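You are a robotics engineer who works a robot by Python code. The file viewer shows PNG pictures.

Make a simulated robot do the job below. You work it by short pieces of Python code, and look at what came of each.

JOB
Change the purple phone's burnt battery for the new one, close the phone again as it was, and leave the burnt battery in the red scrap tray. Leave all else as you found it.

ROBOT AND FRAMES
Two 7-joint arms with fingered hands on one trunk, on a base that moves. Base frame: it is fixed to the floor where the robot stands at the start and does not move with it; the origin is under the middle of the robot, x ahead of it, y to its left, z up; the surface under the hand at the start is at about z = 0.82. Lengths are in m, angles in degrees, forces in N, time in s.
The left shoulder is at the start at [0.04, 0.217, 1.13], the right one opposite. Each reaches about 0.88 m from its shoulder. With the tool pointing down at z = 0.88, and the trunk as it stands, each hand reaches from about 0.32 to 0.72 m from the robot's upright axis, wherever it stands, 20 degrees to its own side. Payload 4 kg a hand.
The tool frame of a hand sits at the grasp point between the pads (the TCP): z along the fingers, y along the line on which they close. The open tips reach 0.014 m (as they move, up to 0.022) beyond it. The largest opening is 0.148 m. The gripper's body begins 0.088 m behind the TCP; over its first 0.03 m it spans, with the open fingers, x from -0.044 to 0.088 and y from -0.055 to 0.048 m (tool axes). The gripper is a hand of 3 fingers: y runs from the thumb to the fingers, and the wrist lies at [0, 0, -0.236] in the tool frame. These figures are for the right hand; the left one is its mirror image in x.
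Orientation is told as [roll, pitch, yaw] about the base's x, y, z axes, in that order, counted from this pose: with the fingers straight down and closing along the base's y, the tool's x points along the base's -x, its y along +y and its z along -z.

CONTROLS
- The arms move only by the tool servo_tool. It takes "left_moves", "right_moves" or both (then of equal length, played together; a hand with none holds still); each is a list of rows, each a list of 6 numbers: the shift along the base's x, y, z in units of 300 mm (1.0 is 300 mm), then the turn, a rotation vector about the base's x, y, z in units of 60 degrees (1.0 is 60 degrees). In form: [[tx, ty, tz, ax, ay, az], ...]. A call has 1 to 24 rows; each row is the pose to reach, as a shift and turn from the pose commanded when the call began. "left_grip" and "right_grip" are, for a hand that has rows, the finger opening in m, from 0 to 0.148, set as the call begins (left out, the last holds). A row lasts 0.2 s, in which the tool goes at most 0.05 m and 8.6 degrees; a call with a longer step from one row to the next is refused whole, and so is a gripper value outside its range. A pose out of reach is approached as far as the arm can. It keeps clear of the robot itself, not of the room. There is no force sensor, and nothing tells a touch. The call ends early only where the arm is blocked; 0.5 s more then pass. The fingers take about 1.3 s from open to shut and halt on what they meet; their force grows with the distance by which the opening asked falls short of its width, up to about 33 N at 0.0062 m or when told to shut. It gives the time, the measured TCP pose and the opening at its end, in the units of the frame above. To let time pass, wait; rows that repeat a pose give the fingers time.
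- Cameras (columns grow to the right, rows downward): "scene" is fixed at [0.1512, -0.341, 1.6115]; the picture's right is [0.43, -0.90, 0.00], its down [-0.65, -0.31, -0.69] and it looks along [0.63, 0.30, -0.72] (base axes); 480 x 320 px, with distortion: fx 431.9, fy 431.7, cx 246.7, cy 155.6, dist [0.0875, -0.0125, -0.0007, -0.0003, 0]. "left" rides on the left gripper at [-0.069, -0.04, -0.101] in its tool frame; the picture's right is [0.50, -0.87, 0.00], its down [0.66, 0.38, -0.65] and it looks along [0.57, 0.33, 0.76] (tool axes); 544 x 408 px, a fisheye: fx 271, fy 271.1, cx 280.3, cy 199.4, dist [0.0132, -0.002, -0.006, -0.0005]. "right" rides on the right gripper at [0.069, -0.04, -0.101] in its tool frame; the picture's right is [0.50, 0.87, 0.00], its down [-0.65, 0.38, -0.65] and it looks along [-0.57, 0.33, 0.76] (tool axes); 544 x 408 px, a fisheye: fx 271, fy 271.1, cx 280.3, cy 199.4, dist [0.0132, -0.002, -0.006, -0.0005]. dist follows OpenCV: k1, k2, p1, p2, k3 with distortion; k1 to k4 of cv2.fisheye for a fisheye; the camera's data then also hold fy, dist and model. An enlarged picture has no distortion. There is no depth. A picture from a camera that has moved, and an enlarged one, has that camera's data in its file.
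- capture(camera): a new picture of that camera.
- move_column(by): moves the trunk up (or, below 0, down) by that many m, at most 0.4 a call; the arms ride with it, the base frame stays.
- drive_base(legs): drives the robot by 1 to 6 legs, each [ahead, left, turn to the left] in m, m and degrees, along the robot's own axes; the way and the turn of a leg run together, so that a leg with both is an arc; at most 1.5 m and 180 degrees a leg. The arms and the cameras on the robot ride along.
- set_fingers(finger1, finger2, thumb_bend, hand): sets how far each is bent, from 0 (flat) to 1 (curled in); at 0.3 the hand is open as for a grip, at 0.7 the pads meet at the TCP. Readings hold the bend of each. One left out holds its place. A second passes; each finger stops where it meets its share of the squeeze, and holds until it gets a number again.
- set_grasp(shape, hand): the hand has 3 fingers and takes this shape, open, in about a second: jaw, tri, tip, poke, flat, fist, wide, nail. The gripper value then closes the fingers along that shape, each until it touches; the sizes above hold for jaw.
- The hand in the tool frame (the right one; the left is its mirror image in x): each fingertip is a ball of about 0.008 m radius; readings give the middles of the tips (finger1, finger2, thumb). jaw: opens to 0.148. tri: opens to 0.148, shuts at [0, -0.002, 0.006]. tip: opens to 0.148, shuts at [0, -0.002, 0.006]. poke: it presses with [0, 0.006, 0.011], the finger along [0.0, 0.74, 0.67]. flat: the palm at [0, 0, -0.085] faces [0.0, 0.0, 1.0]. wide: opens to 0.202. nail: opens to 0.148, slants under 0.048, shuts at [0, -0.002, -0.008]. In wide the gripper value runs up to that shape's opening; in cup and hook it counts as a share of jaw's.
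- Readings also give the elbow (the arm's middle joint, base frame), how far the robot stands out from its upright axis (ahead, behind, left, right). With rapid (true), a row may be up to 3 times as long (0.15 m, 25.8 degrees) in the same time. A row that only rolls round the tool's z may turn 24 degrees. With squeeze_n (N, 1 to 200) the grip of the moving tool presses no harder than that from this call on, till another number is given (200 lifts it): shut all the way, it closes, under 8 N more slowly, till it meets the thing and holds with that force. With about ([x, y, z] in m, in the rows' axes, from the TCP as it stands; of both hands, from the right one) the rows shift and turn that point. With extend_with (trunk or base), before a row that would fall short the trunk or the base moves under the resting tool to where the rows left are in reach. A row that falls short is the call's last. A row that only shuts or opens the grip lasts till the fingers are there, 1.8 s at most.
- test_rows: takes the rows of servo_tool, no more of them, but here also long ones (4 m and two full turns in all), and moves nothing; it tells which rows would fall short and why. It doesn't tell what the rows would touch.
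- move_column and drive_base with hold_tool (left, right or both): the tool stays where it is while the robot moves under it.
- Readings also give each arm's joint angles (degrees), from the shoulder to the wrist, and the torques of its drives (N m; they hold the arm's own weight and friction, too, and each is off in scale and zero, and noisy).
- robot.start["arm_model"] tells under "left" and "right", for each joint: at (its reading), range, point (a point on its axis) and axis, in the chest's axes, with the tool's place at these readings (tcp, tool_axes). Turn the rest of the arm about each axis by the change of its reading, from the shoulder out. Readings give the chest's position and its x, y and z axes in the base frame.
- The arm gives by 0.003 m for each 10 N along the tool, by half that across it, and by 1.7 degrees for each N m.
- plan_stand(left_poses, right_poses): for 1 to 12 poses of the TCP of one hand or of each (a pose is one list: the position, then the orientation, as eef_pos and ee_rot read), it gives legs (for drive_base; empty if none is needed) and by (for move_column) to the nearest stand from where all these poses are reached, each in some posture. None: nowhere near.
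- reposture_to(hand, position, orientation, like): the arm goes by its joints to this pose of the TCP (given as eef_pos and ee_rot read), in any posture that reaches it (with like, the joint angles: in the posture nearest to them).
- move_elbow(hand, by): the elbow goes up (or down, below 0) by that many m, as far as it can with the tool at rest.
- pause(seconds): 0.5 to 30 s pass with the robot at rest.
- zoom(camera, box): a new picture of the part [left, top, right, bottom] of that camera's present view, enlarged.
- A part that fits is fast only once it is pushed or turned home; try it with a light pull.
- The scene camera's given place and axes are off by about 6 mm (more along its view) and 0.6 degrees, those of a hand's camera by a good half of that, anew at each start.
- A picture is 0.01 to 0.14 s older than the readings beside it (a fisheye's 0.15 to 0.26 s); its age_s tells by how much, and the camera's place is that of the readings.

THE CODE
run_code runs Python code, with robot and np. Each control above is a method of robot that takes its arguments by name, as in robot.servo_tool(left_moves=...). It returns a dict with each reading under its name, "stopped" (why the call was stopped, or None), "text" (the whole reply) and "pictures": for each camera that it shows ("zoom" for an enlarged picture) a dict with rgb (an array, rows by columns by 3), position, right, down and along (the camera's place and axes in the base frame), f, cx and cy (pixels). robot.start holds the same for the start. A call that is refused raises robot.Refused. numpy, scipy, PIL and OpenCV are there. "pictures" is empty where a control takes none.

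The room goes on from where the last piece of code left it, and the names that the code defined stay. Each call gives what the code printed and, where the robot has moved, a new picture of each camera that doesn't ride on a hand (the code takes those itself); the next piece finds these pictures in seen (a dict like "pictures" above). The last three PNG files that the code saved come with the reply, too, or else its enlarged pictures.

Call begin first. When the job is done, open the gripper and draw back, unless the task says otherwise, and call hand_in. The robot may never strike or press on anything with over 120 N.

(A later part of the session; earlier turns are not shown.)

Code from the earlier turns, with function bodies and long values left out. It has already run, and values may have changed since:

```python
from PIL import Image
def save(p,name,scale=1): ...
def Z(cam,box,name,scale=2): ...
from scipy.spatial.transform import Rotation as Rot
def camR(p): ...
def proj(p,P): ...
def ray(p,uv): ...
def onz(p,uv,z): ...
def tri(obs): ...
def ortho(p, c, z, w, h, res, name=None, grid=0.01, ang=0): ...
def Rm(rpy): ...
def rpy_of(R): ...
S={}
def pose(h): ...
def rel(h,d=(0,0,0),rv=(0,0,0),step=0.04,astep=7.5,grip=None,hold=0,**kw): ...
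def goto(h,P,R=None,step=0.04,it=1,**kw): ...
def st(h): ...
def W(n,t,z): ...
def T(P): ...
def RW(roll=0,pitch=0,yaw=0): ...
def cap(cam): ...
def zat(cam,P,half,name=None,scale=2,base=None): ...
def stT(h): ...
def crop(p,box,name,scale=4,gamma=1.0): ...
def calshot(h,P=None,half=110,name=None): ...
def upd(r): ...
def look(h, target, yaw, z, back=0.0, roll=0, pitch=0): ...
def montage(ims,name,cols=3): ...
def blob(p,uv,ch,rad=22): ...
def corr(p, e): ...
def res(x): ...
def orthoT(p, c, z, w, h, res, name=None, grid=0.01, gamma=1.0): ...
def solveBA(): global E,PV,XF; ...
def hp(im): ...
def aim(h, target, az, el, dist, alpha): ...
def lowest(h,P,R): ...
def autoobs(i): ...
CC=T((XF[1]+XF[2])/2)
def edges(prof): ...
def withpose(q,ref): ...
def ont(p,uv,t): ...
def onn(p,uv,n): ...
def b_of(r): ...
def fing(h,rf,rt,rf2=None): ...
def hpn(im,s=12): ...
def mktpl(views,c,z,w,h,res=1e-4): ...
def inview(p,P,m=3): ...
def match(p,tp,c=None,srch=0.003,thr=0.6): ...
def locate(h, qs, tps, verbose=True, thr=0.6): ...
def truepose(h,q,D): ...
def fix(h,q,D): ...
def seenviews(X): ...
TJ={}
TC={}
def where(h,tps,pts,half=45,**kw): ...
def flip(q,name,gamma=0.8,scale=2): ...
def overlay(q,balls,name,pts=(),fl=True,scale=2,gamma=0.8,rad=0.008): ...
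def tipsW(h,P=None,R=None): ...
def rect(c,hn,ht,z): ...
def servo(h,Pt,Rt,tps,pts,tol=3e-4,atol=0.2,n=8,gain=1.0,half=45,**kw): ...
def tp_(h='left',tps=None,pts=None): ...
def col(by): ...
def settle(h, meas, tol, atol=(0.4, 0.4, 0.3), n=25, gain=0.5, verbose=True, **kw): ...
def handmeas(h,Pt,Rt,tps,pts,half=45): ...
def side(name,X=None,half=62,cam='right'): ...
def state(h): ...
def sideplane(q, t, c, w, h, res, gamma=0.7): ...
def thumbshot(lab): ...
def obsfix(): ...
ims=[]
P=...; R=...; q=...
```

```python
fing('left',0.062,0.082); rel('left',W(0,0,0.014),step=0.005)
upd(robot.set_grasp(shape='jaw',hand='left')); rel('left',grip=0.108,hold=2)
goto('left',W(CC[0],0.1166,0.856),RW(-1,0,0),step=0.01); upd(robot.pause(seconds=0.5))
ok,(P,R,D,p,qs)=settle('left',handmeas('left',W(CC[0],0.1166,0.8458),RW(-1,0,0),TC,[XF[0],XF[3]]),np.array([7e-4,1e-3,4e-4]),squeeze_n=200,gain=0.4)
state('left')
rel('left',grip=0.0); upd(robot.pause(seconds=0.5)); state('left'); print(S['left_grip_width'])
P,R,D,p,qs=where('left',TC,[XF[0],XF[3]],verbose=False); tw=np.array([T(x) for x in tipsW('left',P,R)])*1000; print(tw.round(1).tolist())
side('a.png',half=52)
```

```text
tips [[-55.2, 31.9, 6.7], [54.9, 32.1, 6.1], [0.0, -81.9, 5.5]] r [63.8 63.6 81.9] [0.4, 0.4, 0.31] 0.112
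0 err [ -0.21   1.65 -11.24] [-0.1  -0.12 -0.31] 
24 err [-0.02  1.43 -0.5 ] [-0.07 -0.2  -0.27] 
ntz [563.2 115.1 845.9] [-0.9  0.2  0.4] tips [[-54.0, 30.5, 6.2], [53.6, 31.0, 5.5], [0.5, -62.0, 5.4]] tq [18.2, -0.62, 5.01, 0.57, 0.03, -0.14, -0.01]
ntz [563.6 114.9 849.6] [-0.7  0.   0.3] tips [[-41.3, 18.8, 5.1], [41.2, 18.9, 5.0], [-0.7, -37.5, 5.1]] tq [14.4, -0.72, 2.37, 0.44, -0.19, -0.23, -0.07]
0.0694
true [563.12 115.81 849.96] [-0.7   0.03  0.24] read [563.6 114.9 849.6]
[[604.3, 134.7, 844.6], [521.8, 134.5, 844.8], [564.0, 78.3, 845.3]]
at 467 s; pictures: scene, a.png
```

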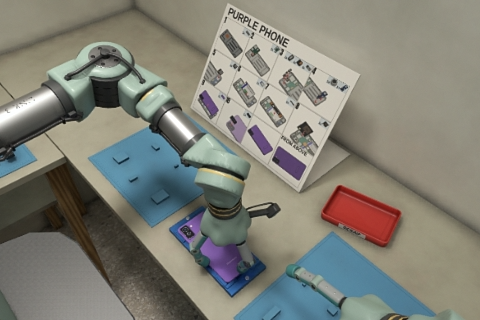

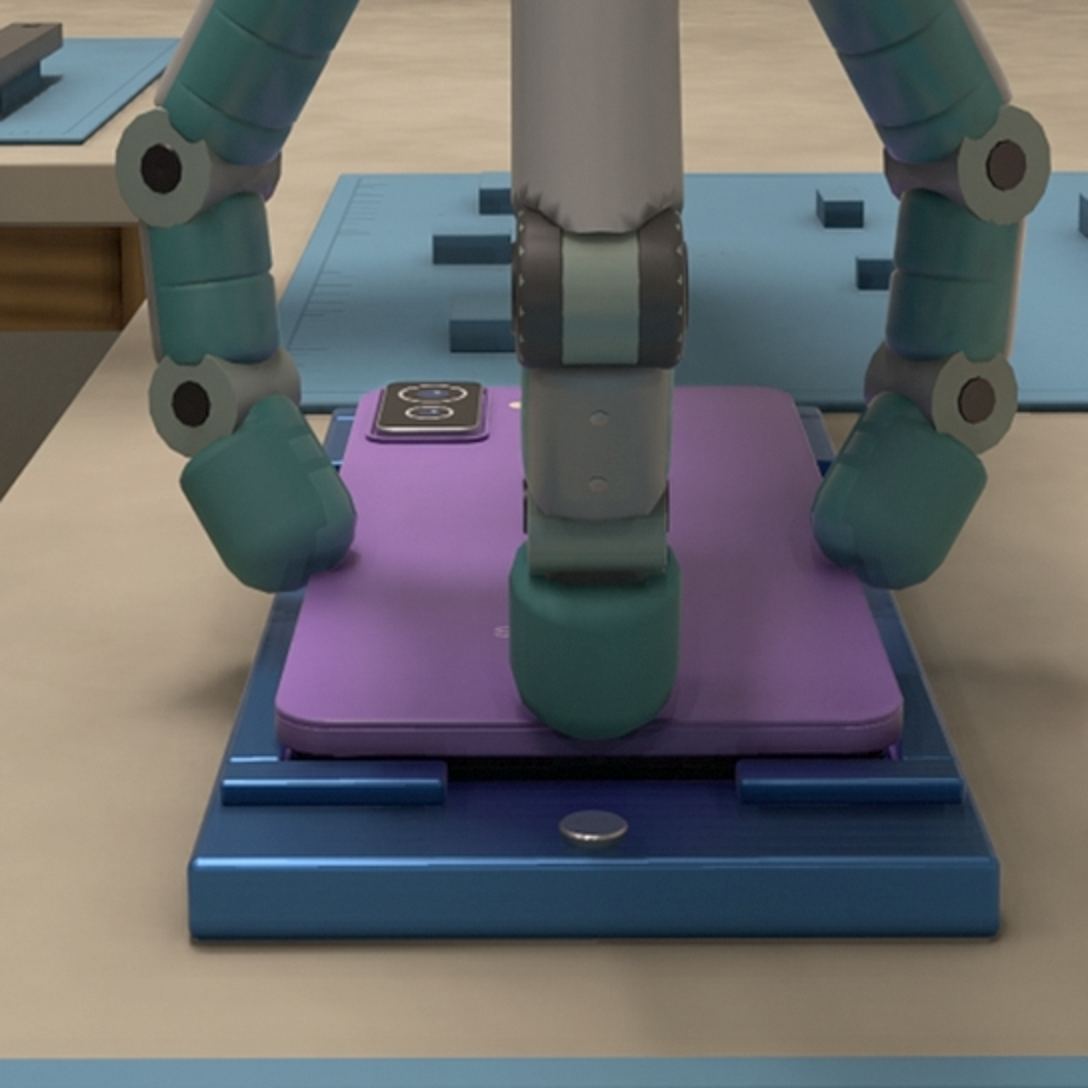

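```python
rel('left',grip=0.11,hold=2); rel('left',W(0,0,0.012),step=0.005)
fing('left',0.058,0.082)
goto('left',W(CC[0],0.140,0.856),RW(-2.5,0,0),step=0.01); upd(robot.pause(seconds=0.5))
ok,(P,R,D,p,qs)=settle('left',handmeas('left',W(CC[0],0.140,0.8465),RW(-2.5,0,0),TC,[XF[0],XF[3]]),np.array([8e-4,2e-3,5e-4]),gain=0.4,n=12)
def rep(h='left',tps=None):
    upd(robot.pause(seconds=0.5))
    P,R,D,p,qs=where(h,tps or TC,[XF[0],XF[3]],verbose=False); tw=np.array([T(x) for x in tipsW(h,P,R)])*1000; print('   ',tw.round(1).tolist(),(np.array(S[h+'_fingertips'])*1000).round(1)[:2].tolist(),S[h+'_joint torques'])
    q=zat('right',W(CC[0],0.150,0.838),45); return ((np.asarray(q['rgb'])/255.)**0.6*255).astype(np.uint8)[::-1,::-1]
ims=[]
fing('left',0.051,0.082); ims.append(rep())
for i in range(3):
    rel('left',W(0,0,-0.0012),hold=1); ims.append(rep())
montage(ims,'a.png',2)
```

```text
tips [[-49.7, 29.4, 6.0], [50.2, 29.0, 6.3], [0.3, -82.5, 5.6]] r [57.7 58.  82.5] [0.43, 0.43, 0.31] 0.1079
0 err [ -0.61   0.96 -10.64] [ 0.15  0.02 -0.02] 
1 err [ 0.71 -0.02 -0.48] [ 0.08 -0.04 -0.12] OK
tips [[-45.6, 26.3, 6.3], [45.1, 25.4, 6.1], [0.3, -83.4, 5.6]] r [52.6 51.8 83.4] [0.46, 0.46, 0.31] 0.1028
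true [562.97 140.82 847.12] [-2.44  0.02  0.1 ] read [563.  140.2 846.7]
    [[608.5, 166.9, 839.7], [518.0, 166.8, 839.0], [562.8, 57.3, 845.1]] [[-45.6, 26.3, 6.3], [44.9, 26.4, 7.0]] [17.62, -1.15, 4.72, 0.79, 0.06, -0.13, 0.01]
true [562.97 140.76 847.06] [-2.46  0.1   0.05] read [562.2 139.7 849.2]
    [[609.7, 167.7, 839.8], [518.1, 166.4, 837.7], [562.7, 57.2, 845.0]] [[-46.8, 27.2, 6.0], [44.8, 26.1, 8.3]] [16.47, -0.81, 3.57, 0.08, -0.13, -0.22, -0.06]
true [561.5  141.3  846.21] [-2.18  0.15  0.05] read [563.1 138.9 845.2]
    [[606.5, 168.2, 838.4], [515.2, 164.7, 840.4], [561.3, 57.8, 843.8]] [[-45.0, 27.1, 6.7], [46.3, 23.6, 5.0]] [16.13, -0.2, 4.21, 1.31, 0.49, -0.04, 0.02]
true [563.02 140.79 846.03] [-2.06  0.21  0.2 ] read [562.7 138.  846.2]
    [[608.5, 168.9, 839.3], [516.8, 168.0, 838.9], [563.0, 57.2, 843.4]] [[-45.6, 28.2, 5.6], [46.1, 27.6, 6.3]] [15.2, -0.29, 2.47, 1.08, 0.31, -0.06, 0.04]
at 483 s; pictures: scene, a.png
```

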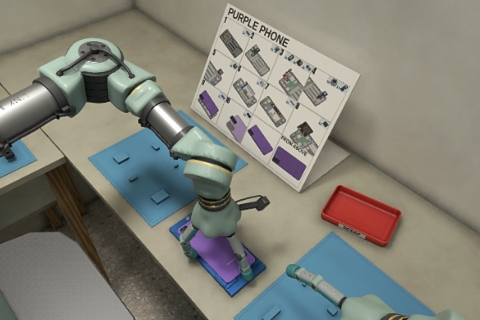

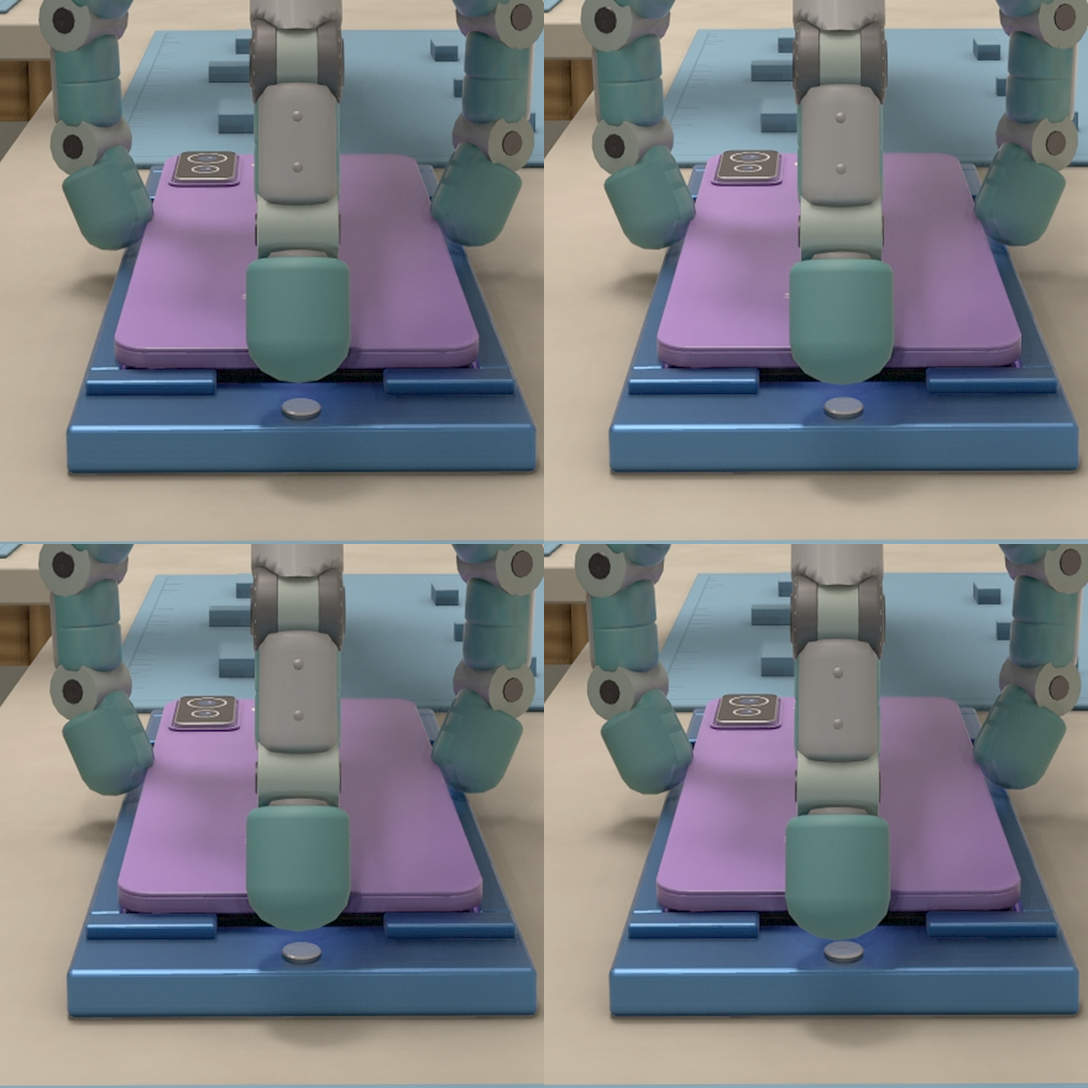

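```python
ims=[]
fing('left',0.046,0.082); ims.append(rep())
for i in range(5):
    rel('left',W(0,0,0.0012),hold=1); ims.append(rep())
montage(ims,'a.png',3)
```

```text
tips [[-42.4, 25.4, 5.9], [46.4, 24.0, 7.6], [0.3, -83.4, 5.6]] r [49.4 52.2 83.4] [0.48, 0.46, 0.32] 0.1018
true [565.82 141.58 848.07] [-2.13 -0.03 -0.22] read [564.7 139.9 847.6]
    [[607.6, 165.3, 841.7], [519.5, 165.5, 839.6], [565.2, 58.0, 845.6]] [[-41.7, 24.1, 5.5], [46.4, 24.0, 7.6]] [13.01, -1.82, 3.28, 2.05, 0.98, -0.33, 0.12]
true [564.67 141.13 848.26] [-2.07 -0.08  0.06] read [564.6 139.8 847.8]
    [[606.4, 165.1, 842.0], [518.3, 164.8, 839.7], [564.5, 57.6, 845.7]] [[-41.7, 24.1, 5.5], [46.4, 24.0, 7.6]] [14.22, -2.37, 4.21, 2.79, 0.97, -0.34, 0.08]
true [567.46 141.99 848.31] [-2.14 -0.26  0.06] read [565.1 139.6 847.7]
    [[609.2, 164.9, 841.5], [521.5, 164.9, 840.4], [567.3, 58.4, 845.8]] [[-41.7, 23.1, 6.1], [46.0, 23.2, 6.8]] [15.02, -1.51, 4.84, 2.55, 0.88, -0.23, 0.11]
true [562.11 140.99 847.59] [-2.34 -0.02 -0.25] read [561.6 140.1 847.8]
    [[606.8, 164.8, 841.2], [518.4, 162.7, 840.0], [561.4, 57.4, 845.4]] [[-44.6, 24.3, 5.4], [43.8, 21.8, 6.7]] [16.44, -1.32, 4.77, 0.29, 0.0, -0.57, 0.0]
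true [564.73 141.31 849.87] [-2.22 -0.36  0.07] read [563.7 140.2 850.3]
    [[606.2, 164.3, 843.5], [520.2, 163.3, 841.8], [564.5, 57.8, 847.5]] [[-41.5, 23.2, 5.7], [44.6, 22.3, 6.9]] [14.51, -2.84, 4.2, 1.69, 0.77, -0.41, 0.08]
true [564.61 140.39 851.76] [-2.3  -0.36 -0.05] read [565.2 139.7 851.5]
    [[603.8, 163.2, 844.5], [521.3, 161.1, 843.3], [564.2, 56.8, 849.5]] [[-39.1, 23.1, 6.6], [43.4, 21.0, 7.3]] [14.65, -2.16, 3.96, 1.99, 1.03, -0.29, 0.02]
at 491 s; pictures: scene, a.png
```

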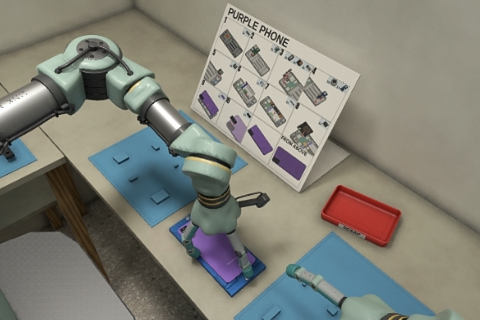

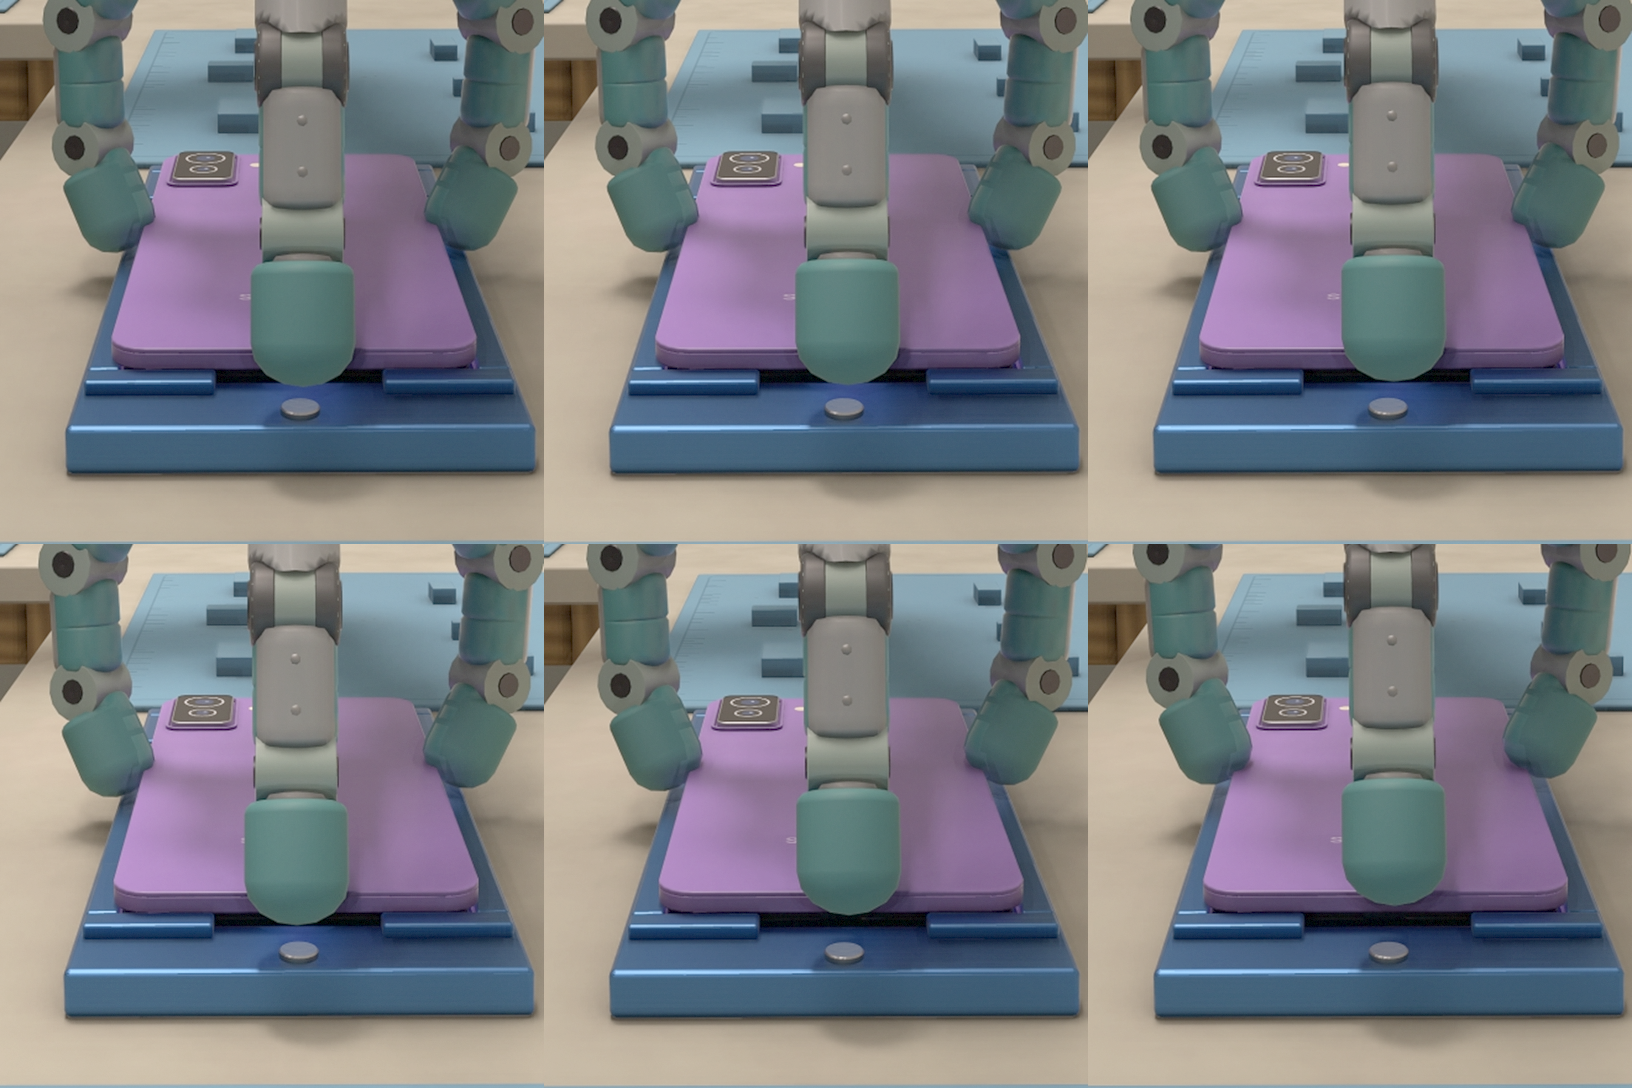

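```python
fing('left',0.058,0.082); rel('left',W(0,0,0.012),step=0.005)
fing('left',0.028,0.082)
goto('left',W(CC[0],0.140,0.860),RW(-5,0,0),step=0.005); upd(robot.pause(seconds=0.6))
def tq(h='left',n=4):
    o=[]
    for i in range(n): upd(robot.pause(seconds=0.5)); o.append(S[h+'_joint torques'])
    return np.array(o)
def force(h,tau):
    # least squares wrench at the TCP from joint torque changes
    m=robot.start['arm_model'][h]; q=np.radians(np.array(S[h+'_joint angles'])-np.array(m['at']))
    Rc=np.array(S['chest axes']).T; pc=np.array(S['chest position'])
    Rk=np.eye(3); tk=np.zeros(3); J=[]; AX=[];PT=[]
    for i in range(7):
        a=np.array(m['axis'][i]); p=np.array(m['point'][i]); AX.append(Rk@a); PT.append(Rk@p+tk)
        Ri=Rot.from_rotvec(a*q[i]).as_matrix(); tk=Rk@(p-Ri@p)+tk; Rk=Rk@Ri
    tcp=Rk@np.array(m['tcp'])+tk
    J=np.array([np.cross(AX[i],tcp-PT[i]) for i in range(7)])@Rc.T
    w=1/np.array([0.6,0.6,0.4,0.5,0.08,0.08,0.06])
    F=np.linalg.lstsq(J*w[:,None],tau*w,rcond=None)[0]
    return T(F)  # force the hand puts on the room, table frame
t0=tq().mean(0); print(t0)
def rp(lab):
    t=tq(n=3); P,R,D,p,qs=where('left',TC,[XF[0],XF[3]],verbose=False); print(lab,[force('left',x-t0).round(1).tolist() for x in t],(np.array(S['left_fingertips'])*1000).round(1)[:2].tolist())
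rel('left',W(0,0,-0.0065),step=0.002,hold=1); rp('press')
for i in range(4):
    rel('left',W(0,-0.003,0),hold=1); rp('drag')
rel('left',W(0,0,0.010),step=0.004,hold=1); rp('free')
Image.new('RGB',(8,8)).save('a.png')
```

```text
tips [[-50.3, 28.8, 5.6], [51.3, 28.8, 6.6], [-0.3, -82.4, 5.7]] r [58.  58.8 82.4] [0.43, 0.43, 0.32] 0.107
tips [[-25.4, 14.0, 6.1], [24.9, 15.1, 6.0], [-0.1, -84.0, 5.8]] r [29.  29.1 84. ] [0.59, 0.59, 0.31] 0.087
[18.09   -0.615   5.035   0.8625  0.0375 -0.1575 -0.07  ]
true [562.25 140.22 855.78] [-4.74  0.13  0.15] read [563.  138.2 855.6]
press [[-0.3, -1.1, -1.5], [0.7, 0.3, -1.8], [0.6, 0.3, -2.9]] [[-23.5, 14.2, 6.6], [23.5, 14.5, 6.2]]
true [564.09 139.31 855.37] [-4.49 -0.04 -0.06] read [563.1 138.5 855.1]
drag [[-0.0, -0.5, -2.7], [-0.7, 1.7, -4.2], [-0.5, -2.7, -5.5]] [[-24.7, 11.1, 4.9], [26.9, 11.7, 6.7]]
true [562.3  134.32 854.72] [-4.8  -0.07 -0.06] read [562.7 133.  854.3]
drag [[0.5, -1.9, -4.2], [-1.3, -0.8, -4.8], [0.8, -0.1, -3.0]] [[-22.3, 16.0, 5.6], [22.9, 16.2, 5.5]]
true [562.24 132.86 856.75] [-4.65 -0.09  0.03] read [562.  131.6 855.9]
drag [[-0.7, -0.4, -2.9], [-0.3, -0.7, -0.9], [-0.3, -1.7, -4.9]] [[-24.4, 14.1, 6.5], [26.6, 6.7, 6.8]]
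true [563.36 129.65 855.64] [-4.52  0.01  0.07] read [563.2 127.9 855.5]
drag [[0.9, -2.1, -3.5], [-0.4, -1.7, -4.5], [0.3, -2.1, -4.8]] [[-22.7, 15.1, 6.3], [25.4, 13.0, 6.1]]
true [563.3  128.51 863.79] [-4.79  0.01  0.02] read [563.4 127.7 863.6]
free [[0.1, 0.4, 0.8], [0.2, -0.0, 0.5], [0.1, 0.2, 0.3]] [[-23.9, 14.3, 6.0], [25.4, 14.3, 5.9]]
at 513 s; pictures: scene, a.png
```

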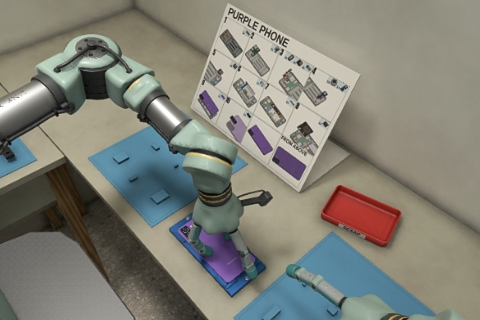

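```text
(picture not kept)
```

```python
rel('left',W(0,0,0.004)); fing('left',0.057,0.082)
goto('left',W(CC[0],0.140,0.856),RW(-2.5,0,0),step=0.01); upd(robot.pause(seconds=0.5))
ok,(P,R,D,p,qs)=settle('left',handmeas('left',W(CC[0],0.140,0.8466),RW(-2.5,0,0),TC,[XF[0],XF[3]]),np.array([8e-4,2e-3,4e-4]),gain=0.4,n=20)
t0=tq().mean(0)
def rep(lab='',n=2):
    o=[];tp=[]
    for i in range(n): upd(robot.pause(seconds=0.5)); o.append(force('left',np.array(S['left_joint torques'])-t0).round(1).tolist()); tp.append((np.array(S['left_fingertips'])*1000).round(1)[:2].tolist())
    p=cap('left'); qs=[zat('left',X,45,base=p) for X in (XF[0],XF[3])]; D=locate('left',qs,TC,verbose=False); P,R=truepose('left',p,D)
    tw=np.array([T(x) for x in tipsW('left',P,R)])*1000
    print(lab,'hand/cover',(T(P)*1000).round(1),'read z',pose('left')[0][2],'F',o,'\n      tips',tp,'ball z',tw[:2,2].round(1))
    q=zat('right',W(CC[0],0.150,0.838),45); return ((np.asarray(q['rgb'])/255.)**0.6*255).astype(np.uint8)[::-1,::-1]
ims=[]
fing('left',0.0505,0.082); ims.append(rep('closed'))
for i in range(5):
    rel('left',W(0,0,0.0012),hold=1); ims.append(rep('up'))
montage(ims,'a.png',3)
```

```text
tips [[-49.9, 29.2, 5.4], [49.5, 29.1, 5.5], [-0.7, -82.2, 5.7]] r [57.8 57.4 82.2] [0.43, 0.43, 0.32] 0.1068
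0 err [-0.34  0.41 -8.68] [0.24 0.18 0.46] 
2 err [ 0.56 -0.45  0.28] [ 0.03 -0.27 -0.07] OK
tips [[-44.2, 24.5, 5.5], [44.1, 24.9, 6.2], [0.2, -82.6, 6.0]] r [50.5 50.6 82.6] [0.47, 0.47, 0.32] 0.1012
closed hand/cover [563.1 140.7 846.8] read z 0.8478 F [[-0.1, -1.4, -1.5], [-0.3, -2.1, -2.1]] 
      tips [[[-44.2, 24.5, 5.5], [44.1, 24.9, 6.2]], [[-44.2, 24.5, 5.5], [44.1, 24.9, 6.2]]] ball z [840.1 839.8]
up hand/cover [563.3 138.7 849.6] read z 0.85 F [[-0.1, -1.5, -2.8], [-0.1, -1.5, -3.5]] 
      tips [[[-42.9, 25.3, 5.2], [42.1, 24.1, 5.6]], [[-42.9, 25.3, 5.2], [42.1, 24.1, 5.6]]] ball z [843.2 843.1]
up hand/cover [564.4 139.8 852.5] read z 0.8525 F [[0.3, -1.0, -4.7], [-0.0, -1.0, -4.2]] 
      tips [[[-39.8, 24.9, 4.9], [41.0, 24.3, 4.7]], [[-39.8, 24.9, 4.9], [41.0, 24.3, 4.7]]] ball z [846.5 846.9]
up hand/cover [564.7 139.7 852.7] read z 0.8527 F [[0.7, -1.4, -4.0], [0.6, -1.5, -2.6]] 
      tips [[[-39.8, 24.9, 4.9], [41.0, 24.3, 4.7]], [[-39.8, 24.9, 4.9], [41.0, 24.3, 4.7]]] ball z [846.6 847.2]
up hand/cover [564.  140.1 852.2] read z 0.8529 F [[0.0, -0.7, -1.6], [0.4, -1.0, -1.0]] 
      tips [[[-39.8, 24.9, 4.9], [41.0, 24.3, 4.7]], [[-39.8, 24.9, 4.9], [41.0, 24.3, 4.7]]] ball z [846.2 846.6]
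up hand/cover [563.5 141.  854.6] read z 0.8537 F [[0.2, -0.6, 0.8], [0.3, -0.6, 0.7]] 
      tips [[[-39.8, 24.9, 4.9], [41.0, 24.3, 4.7]], [[-39.8, 24.9, 4.9], [41.0, 24.3, 4.7]]] ball z [848.4 849.1]
at 532 s; pictures: scene, a.png
```

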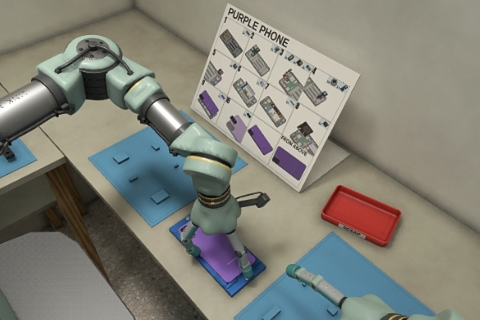

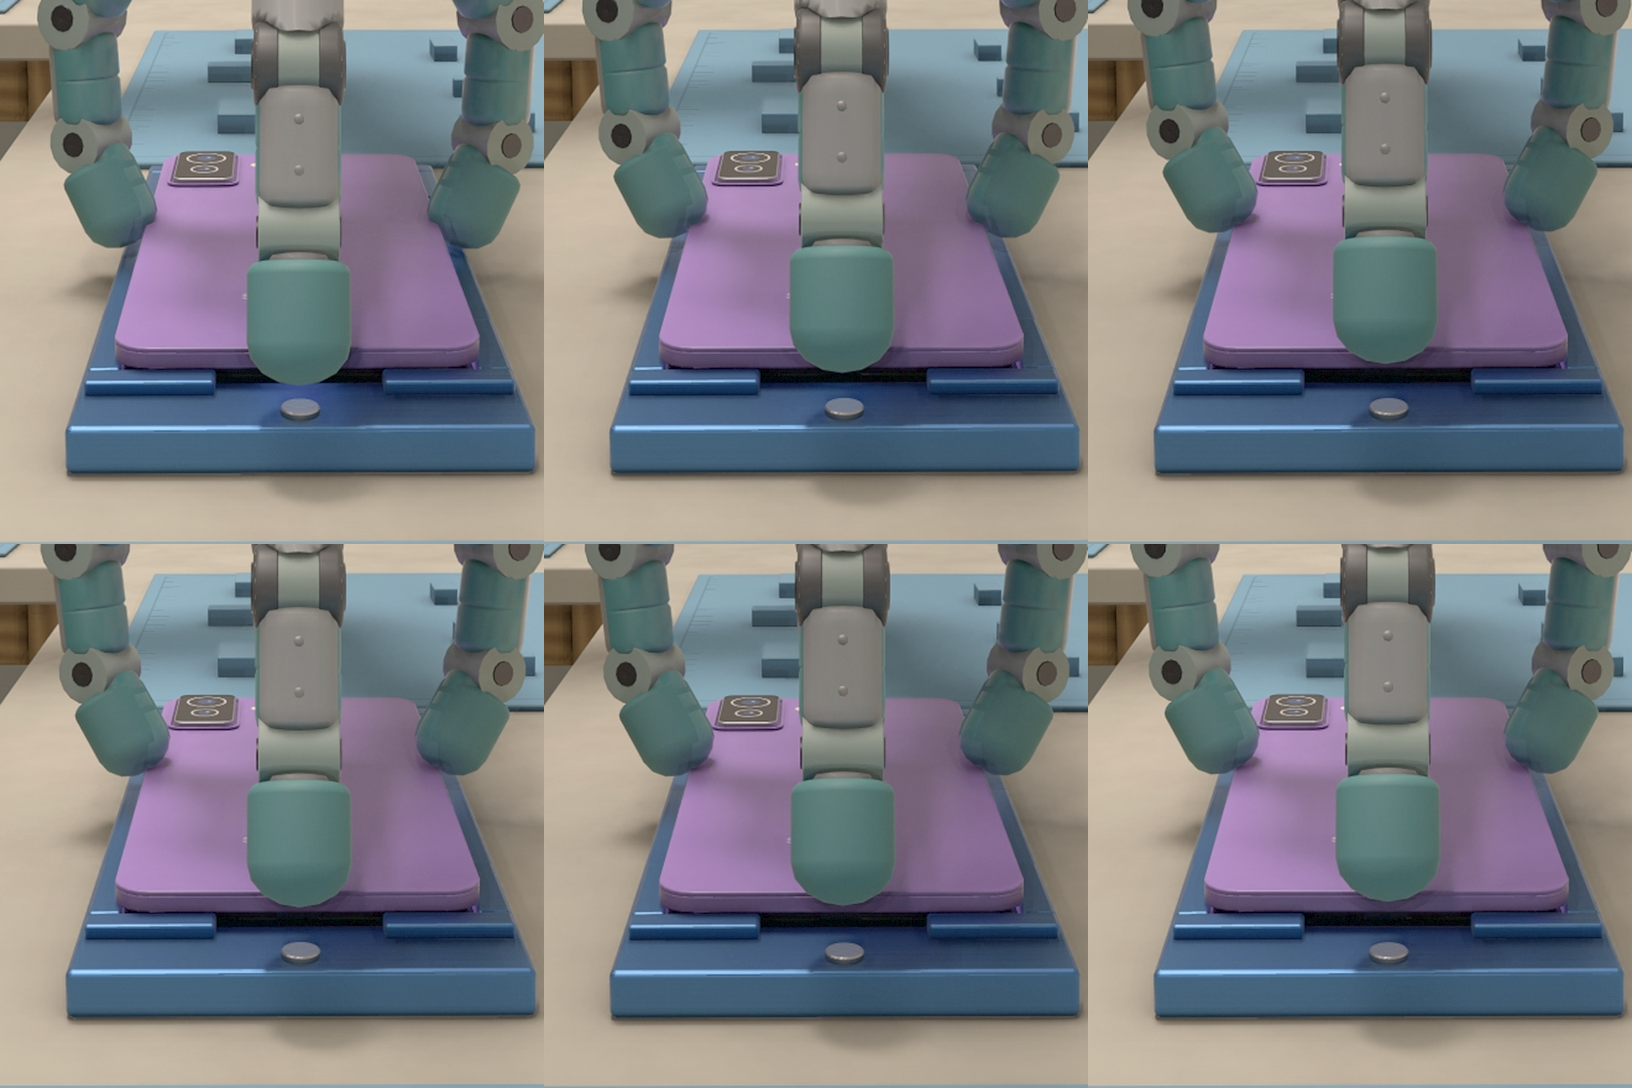

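```python
fing('left',0.062,0.082,0.072)
goto('left',W(CC[0],0.140,0.853),RW(-2.5,0,0),step=0.01); upd(robot.pause(seconds=0.5))
ok,(P,R,D,p,qs)=settle('left',handmeas('left',W(CC[0]-0.004,0.140,0.8466),RW(-2.5,0,0),TC,[XF[0],XF[3]]),np.array([1e-3,2e-3,5e-4]),gain=0.4,n=12)
t0=tq().mean(0); ims=[]
def coveroff():
    p=cap('left'); qs=[zat('left',X,40,base=p) for X in XF if inview(p,X,8)]
    D=locate('left',qs,TJ,verbose=False); P,R=truepose('left',p,D); o={}
    for q in qs:
        for k,tp in TC.items():
            m=match(fix('left',q,D),tp)
            if m: o[k]=((m[0]-tp['c'])*1000)[:2].round(2)
    return P,R,o
for i in range(9):
    P,R,o=coveroff(); tw=np.array([T(x) for x in tipsW('left',P,R)])*1000
    off=np.mean([v[0] for v in o.values()])
    print(i,'cover',o,'ball',tw[0].round(1),'to skirt %.2f'%(tw[0,0]-(CC[0]*1000+38.7+off)),force('left',np.array(S['left_joint torques'])-t0).round(1))
    q=zat('right',W(0.604,0.168,0.840),20); ims.append(((np.asarray(q['rgb'])/255.)**0.6*255).astype(np.uint8)[::-1,::-1])
    if i<8: rel('left',W(-0.0012,0,0),hold=1); upd(robot.pause(seconds=0.5))
montage(ims,'a.png',3)
```

```text
tips [[-56.5, 32.1, 5.5], [63.0, 36.8, 6.3], [-0.1, -81.4, 5.7]] r [65.  73.  81.4] [0.4, 0.35, 0.31] 0.1117
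0 err [-1.46  0.33 -5.56] [ 0.2  -0.05 -0.17] 
7 err [-0.01  1.4   0.31] [-0.05  0.27  0.15] OK
0 cover {'flash': array([-0.58, -0.41]), 'logo': array([-0.37, -0.47])} ball [615.7 169.8 839.7] to skirt 13.92 [-0.  -0.2  0.3]
1 cover {'flash': array([-0.61, -0.41]), 'logo': array([-0.35, -0.45])} ball [613.8 170.6 839.8] to skirt 12.05 [-0.4 -0.3  0.4]
2 cover {'flash': array([-0.55, -0.42]), 'logo': array([-0.34, -0.53])} ball [615.1 170.6 838.6] to skirt 13.26 [-0.2 -0.2  0.1]
3 cover {'flash': array([-0.54, -0.43]), 'logo': array([-0.28, -0.49])} ball [611.6 170.8 839.8] to skirt 9.76 [-0.4 -0.1 -0.1]
4 cover {'flash': array([-0.57, -0.39]), 'logo': array([-0.25, -0.43])} ball [610.3 171.6 839.9] to skirt 8.49 [-0.2  0.2  0.3]
5 cover {'flash': array([-0.48, -0.41]), 'logo': array([-0.23, -0.58])} ball [608.2 170.1 838.1] to skirt 6.30 [-0.7 -0.2 -0.4]
6 cover {'flash': array([-0.64, -0.71]), 'logo': array([-0.32, -0.54])} ball [607.  171.2 839.8] to skirt 5.25 [-3.5 -0.4 -2.2]
7 cover {'flash': array([-0.81, -0.43]), 'logo': array([-0.42, -0.5 ])} ball [608.2 174.1 842.7] to skirt 6.54 [-0.8 -0.4 -0.4]
8 cover {'flash': array([-0.89, -0.46]), 'logo': array([-0.39, -0.45])} ball [607.1 170.  840.6] to skirt 5.48 [-2.4 -0.9 -2. ]
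at 556 s; pictures: scene, a.png
```

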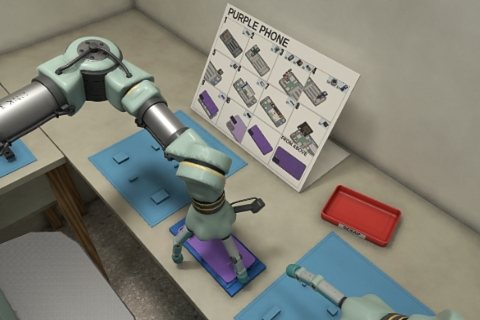

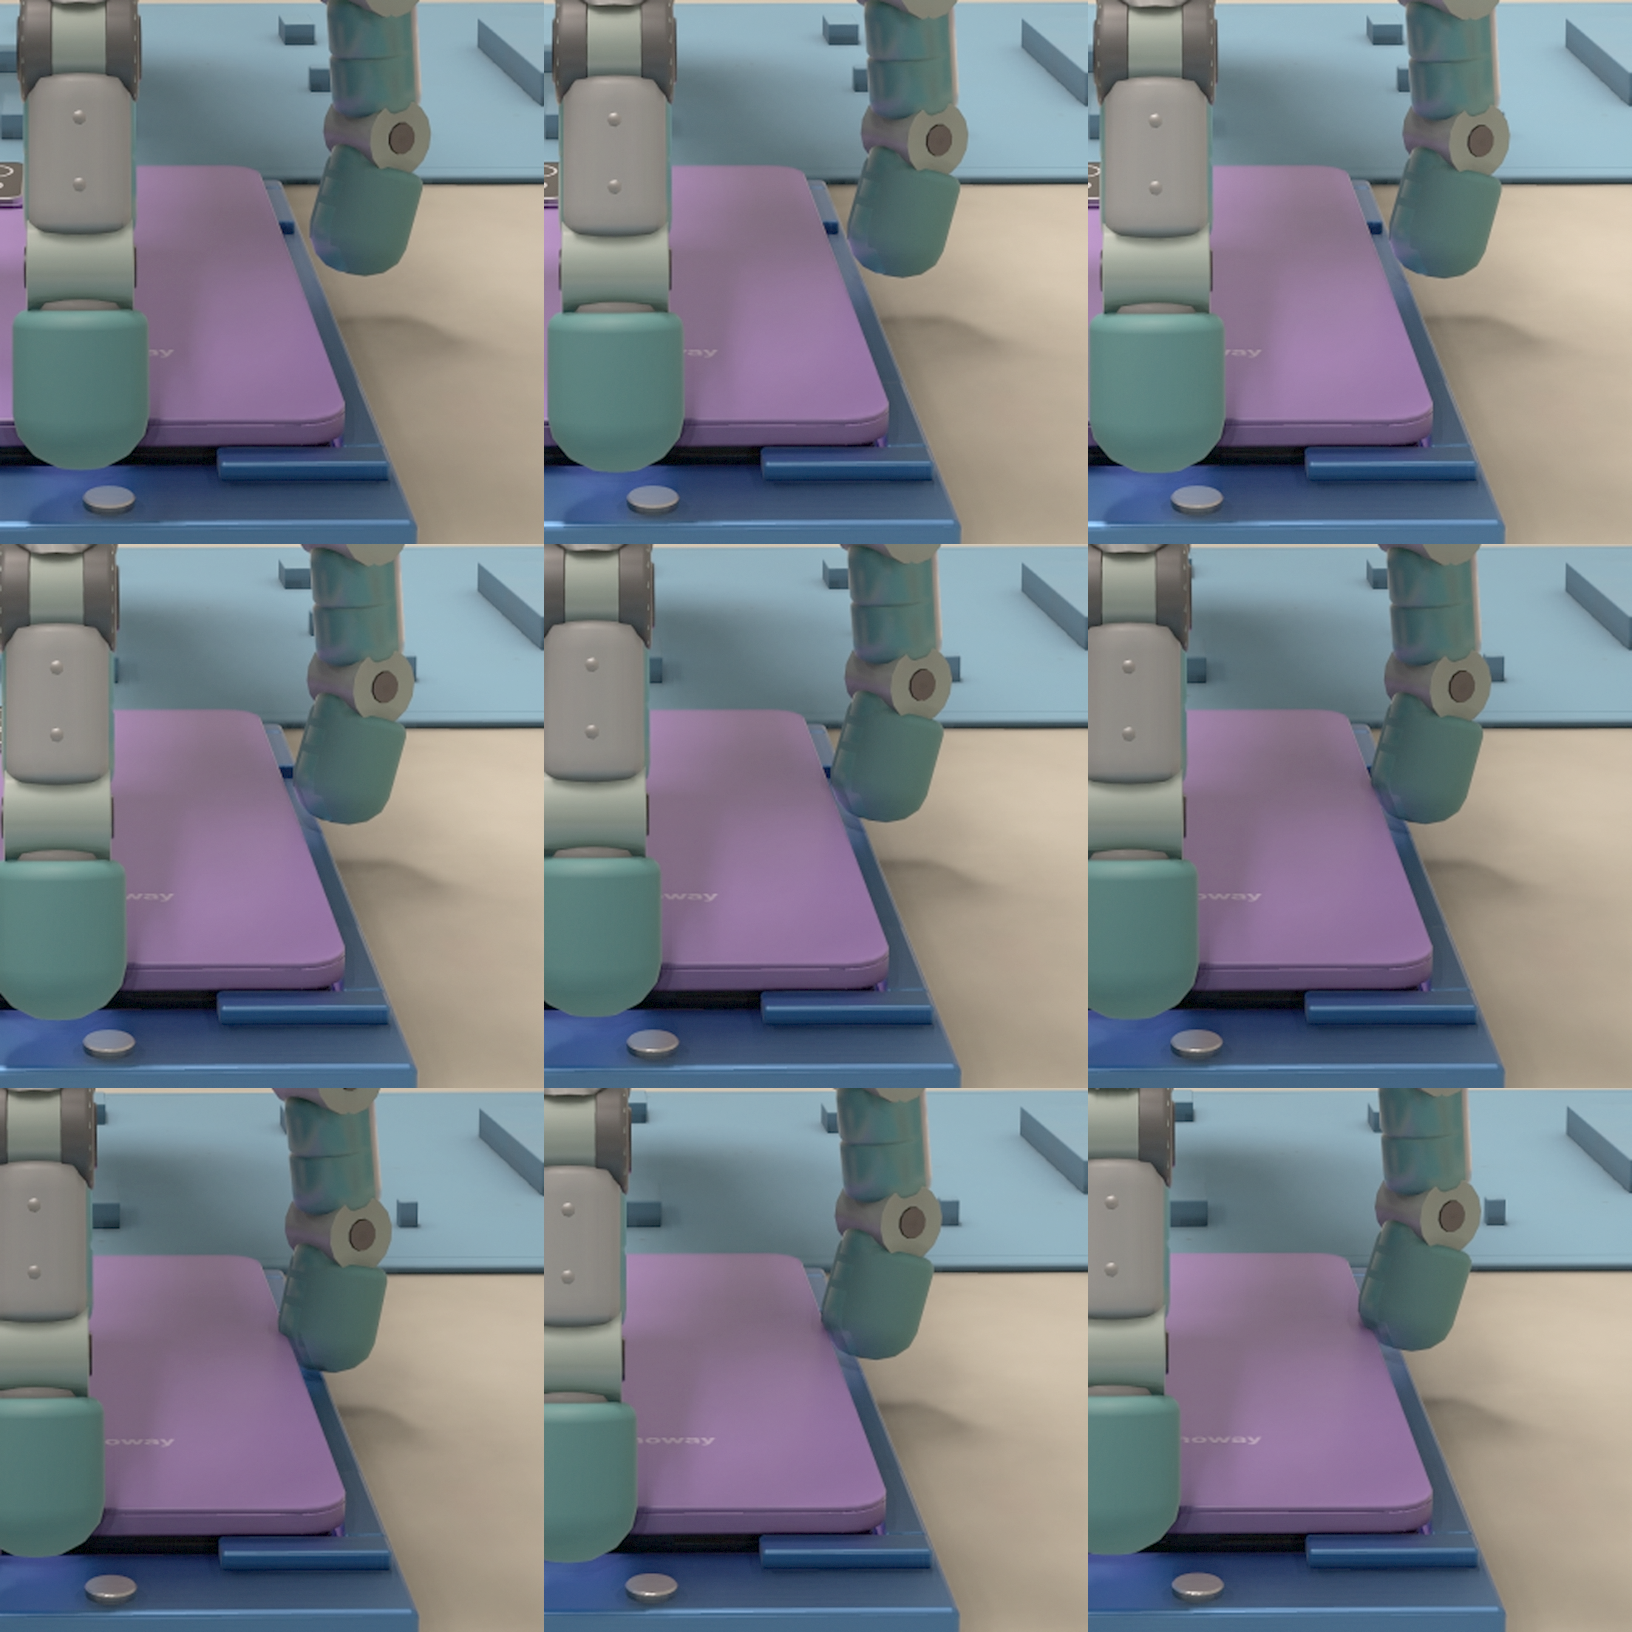

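```python
ims=[]
for i in range(9):
    upd(robot.pause(seconds=0.5))
    print(S['time'],(np.array(S['left_fingertips'][0])*1000).round(1),S['left_bend'],(T(pose('left')[0])*1000).round(1),force('left',np.array(S['left_joint torques'])-t0).round(1))
    q=robot.zoom(camera='right',box=[222,130,262,170])['pictures']['zoom'] if 0 else zat('right',W(0.604,0.168,0.850),20)
    ims.append(((np.asarray(q['rgb'])/255.)**0.6*255).astype(np.uint8)[::-1,::-1][60:400,200:480])
montage(ims,'a.png',5)
```

```text
556.2 [-55.5  30.8   6.8] [0.4, 0.35, 0.31] [552.8 139.2 846.9] [-5.3  1.1 -0.3]
556.7 [-56.   40.    1.7] [0.38, 0.35, 0.31] [551.1 139.6 846.6] [-2.5 -2.1 -3.4]
557.2 [-58.7  18.9   9.7] [0.41, 0.35, 0.31] [550.3 139.2 847.2] [-3.6  0.4 -0.1]
557.7 [-57.5  45.9   0.9] [0.35, 0.35, 0.31] [549.7 138.7 847.3] [-1.3  1.1 -0.4]
558.2 [-54.7  42.7   2.6] [0.37, 0.35, 0.31] [550.6 140.3 847.1] [-2.4 -2.3 -4. ]
558.7 [-54.7  42.7   2.6] [0.37, 0.35, 0.31] [550.6 140.1 847. ] [-2.6 -2.7 -1.9]
559.2 [-54.7  42.7   2.6] [0.38, 0.35, 0.31] [550.7 140.  847.1] [-2.8 -2.5 -3.2]
559.7 [-54.7  42.7   2.6] [0.38, 0.35, 0.31] [550.7 140.  847.1] [-2.7 -2.4 -2.1]
560.2 [-55.   42.2   1.7] [0.38, 0.35, 0.31] [550.6 140.  847.1] [-2.6 -2.4 -2.3]
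at 560 s; pictures: scene, a.png
```

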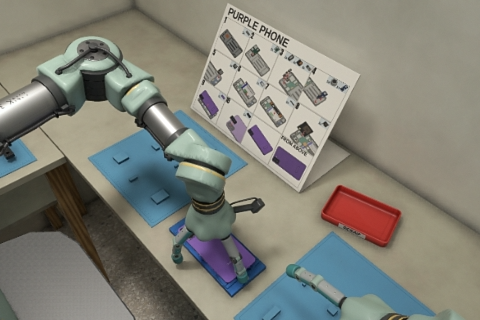

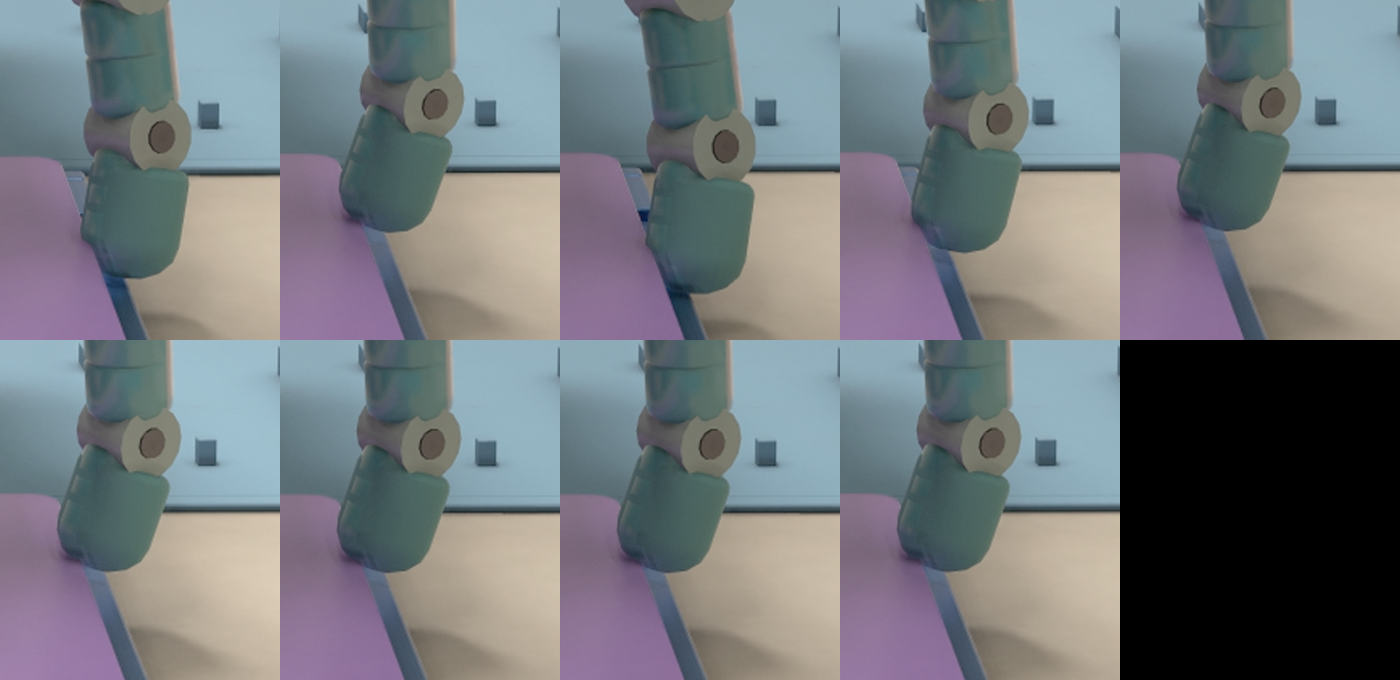

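```python
rel('left',W(0.008,0,0.0),step=0.004); rel('left',W(0,0,0.010),step=0.005)
fing('left',0.056,0.082)
goto('left',W(CC[0],0.140,0.854),RW(-2.5,0,0),step=0.01); upd(robot.pause(seconds=0.5))
ok,(P,R,D,p,qs)=settle('left',handmeas('left',W(CC[0],0.140,0.8464),RW(-2.5,0,0),TC,[XF[0],XF[3]]),np.array([7e-4,2e-3,3e-4]),gain=0.4,n=25,squeeze_n=6)
t0=tq().mean(0); ims=[]
fing('left',0.040,0.082); ims.append(rep('closed 6N',4))
rel('left',hold=2,squeeze_n=12); ims.append(rep('12N',3))
montage(ims,'a.png',3)
```

```text
tips [[-49.6, 28.0, 6.4], [47.9, 28.0, 6.3], [-0.1, -81.4, 5.7]] r [57.  55.5 81.4] [0.44, 0.44, 0.32] 0.105
0 err [-1.51 -1.37 -5.46] [0.03 0.07 0.04] 
7 err [ 0.18  0.04 -0.25] [-0.06 -0.03 -0.04] OK
tips [[-45.1, 25.0, 6.4], [44.7, 25.5, 6.2], [0.3, -82.8, 6.9]] r [51.6 51.5 82.8] [0.46, 0.46, 0.32] 0.1026
closed 6N hand/cover [562.5 140.1 847.1] read z 0.8463 F [[-0.3, -0.6, -0.7], [-0.3, -1.1, -1.1], [-0.4, -0.8, -0.6], [-0.3, -0.9, -0.6]] 
      tips [[[-45.1, 25.0, 6.4], [44.7, 25.5, 6.2]], [[-45.1, 25.0, 6.4], [44.7, 25.5, 6.2]], [[-45.1, 25.0, 6.4], [44.7, 25.5, 6.2]], [[-45.1, 25.0, 6.4], [44.7, 25.5, 6.2]]] ball z [839.6 839.7]
12N hand/cover [562.5 140.1 847.1] read z 0.8463 F [[-0.3, -0.9, -0.9], [-0.3, -1.0, -0.5], [-0.4, -0.9, -0.4]] 
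      tips [[[-45.1, 25.0, 6.4], [44.7, 25.5, 6.2]], [[-45.1, 25.0, 6.4], [44.7, 25.5, 6.2]], [[-45.1, 25.0, 6.4], [44.7, 25.5, 6.2]]] ball z [839.6 839.7]
at 580 s; pictures: scene, a.png
```

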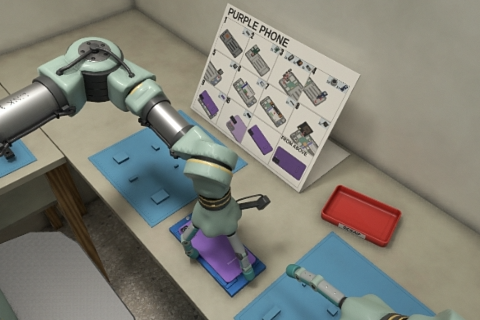

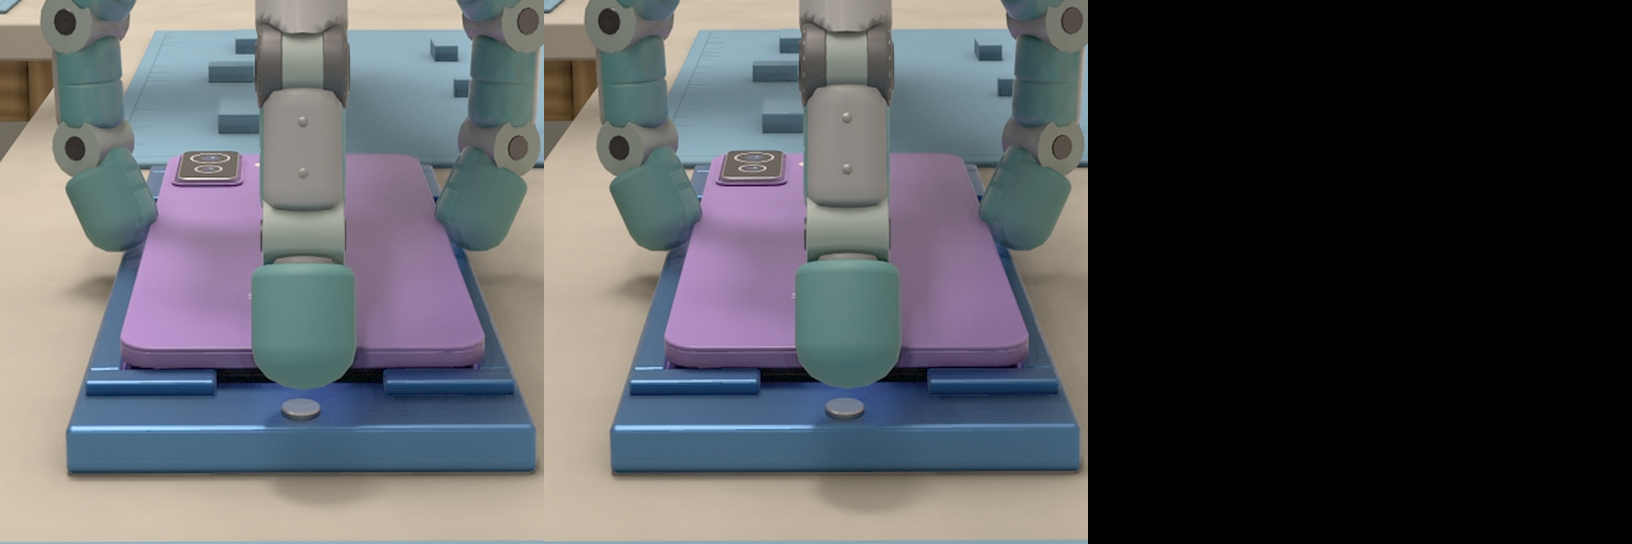

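```python
ims=[]
for i in range(3):
    rel('left',W(0,0,0.0012),step=0.0002,hold=1); ims.append(rep('up'))
montage(ims,'a.png',3)
```

```text
up hand/cover [562.5 140.4 847.3] read z 0.8466 F [[0.4, -0.6, -0.2], [0.4, -0.4, 0.3]] 
      tips [[[-45.1, 25.0, 6.4], [45.1, 25.4, 6.3]], [[-45.1, 25.0, 6.4], [45.1, 25.4, 6.3]]] ball z [839.8 839.9]
up hand/cover [565.3 139.8 849.1] read z 0.8485 F [[0.4, -0.4, -0.2], [0.4, -0.3, -0.2]] 
      tips [[[-44.0, 24.7, 6.2], [45.1, 25.4, 6.3]], [[-44.0, 24.7, 6.2], [45.1, 25.4, 6.3]]] ball z [841.9 841.8]
up hand/cover [563.1 139.9 850.5] read z 0.8498 F [[-1.1, 0.1, -1.0], [-0.7, -0.1, -1.0]] 
      tips [[[-44.0, 24.7, 6.2], [43.5, 24.7, 5.8]], [[-44.0, 24.7, 6.2], [43.5, 24.7, 5.8]]] ball z [843.2 843.6]
at 588 s; pictures: scene, a.png
```

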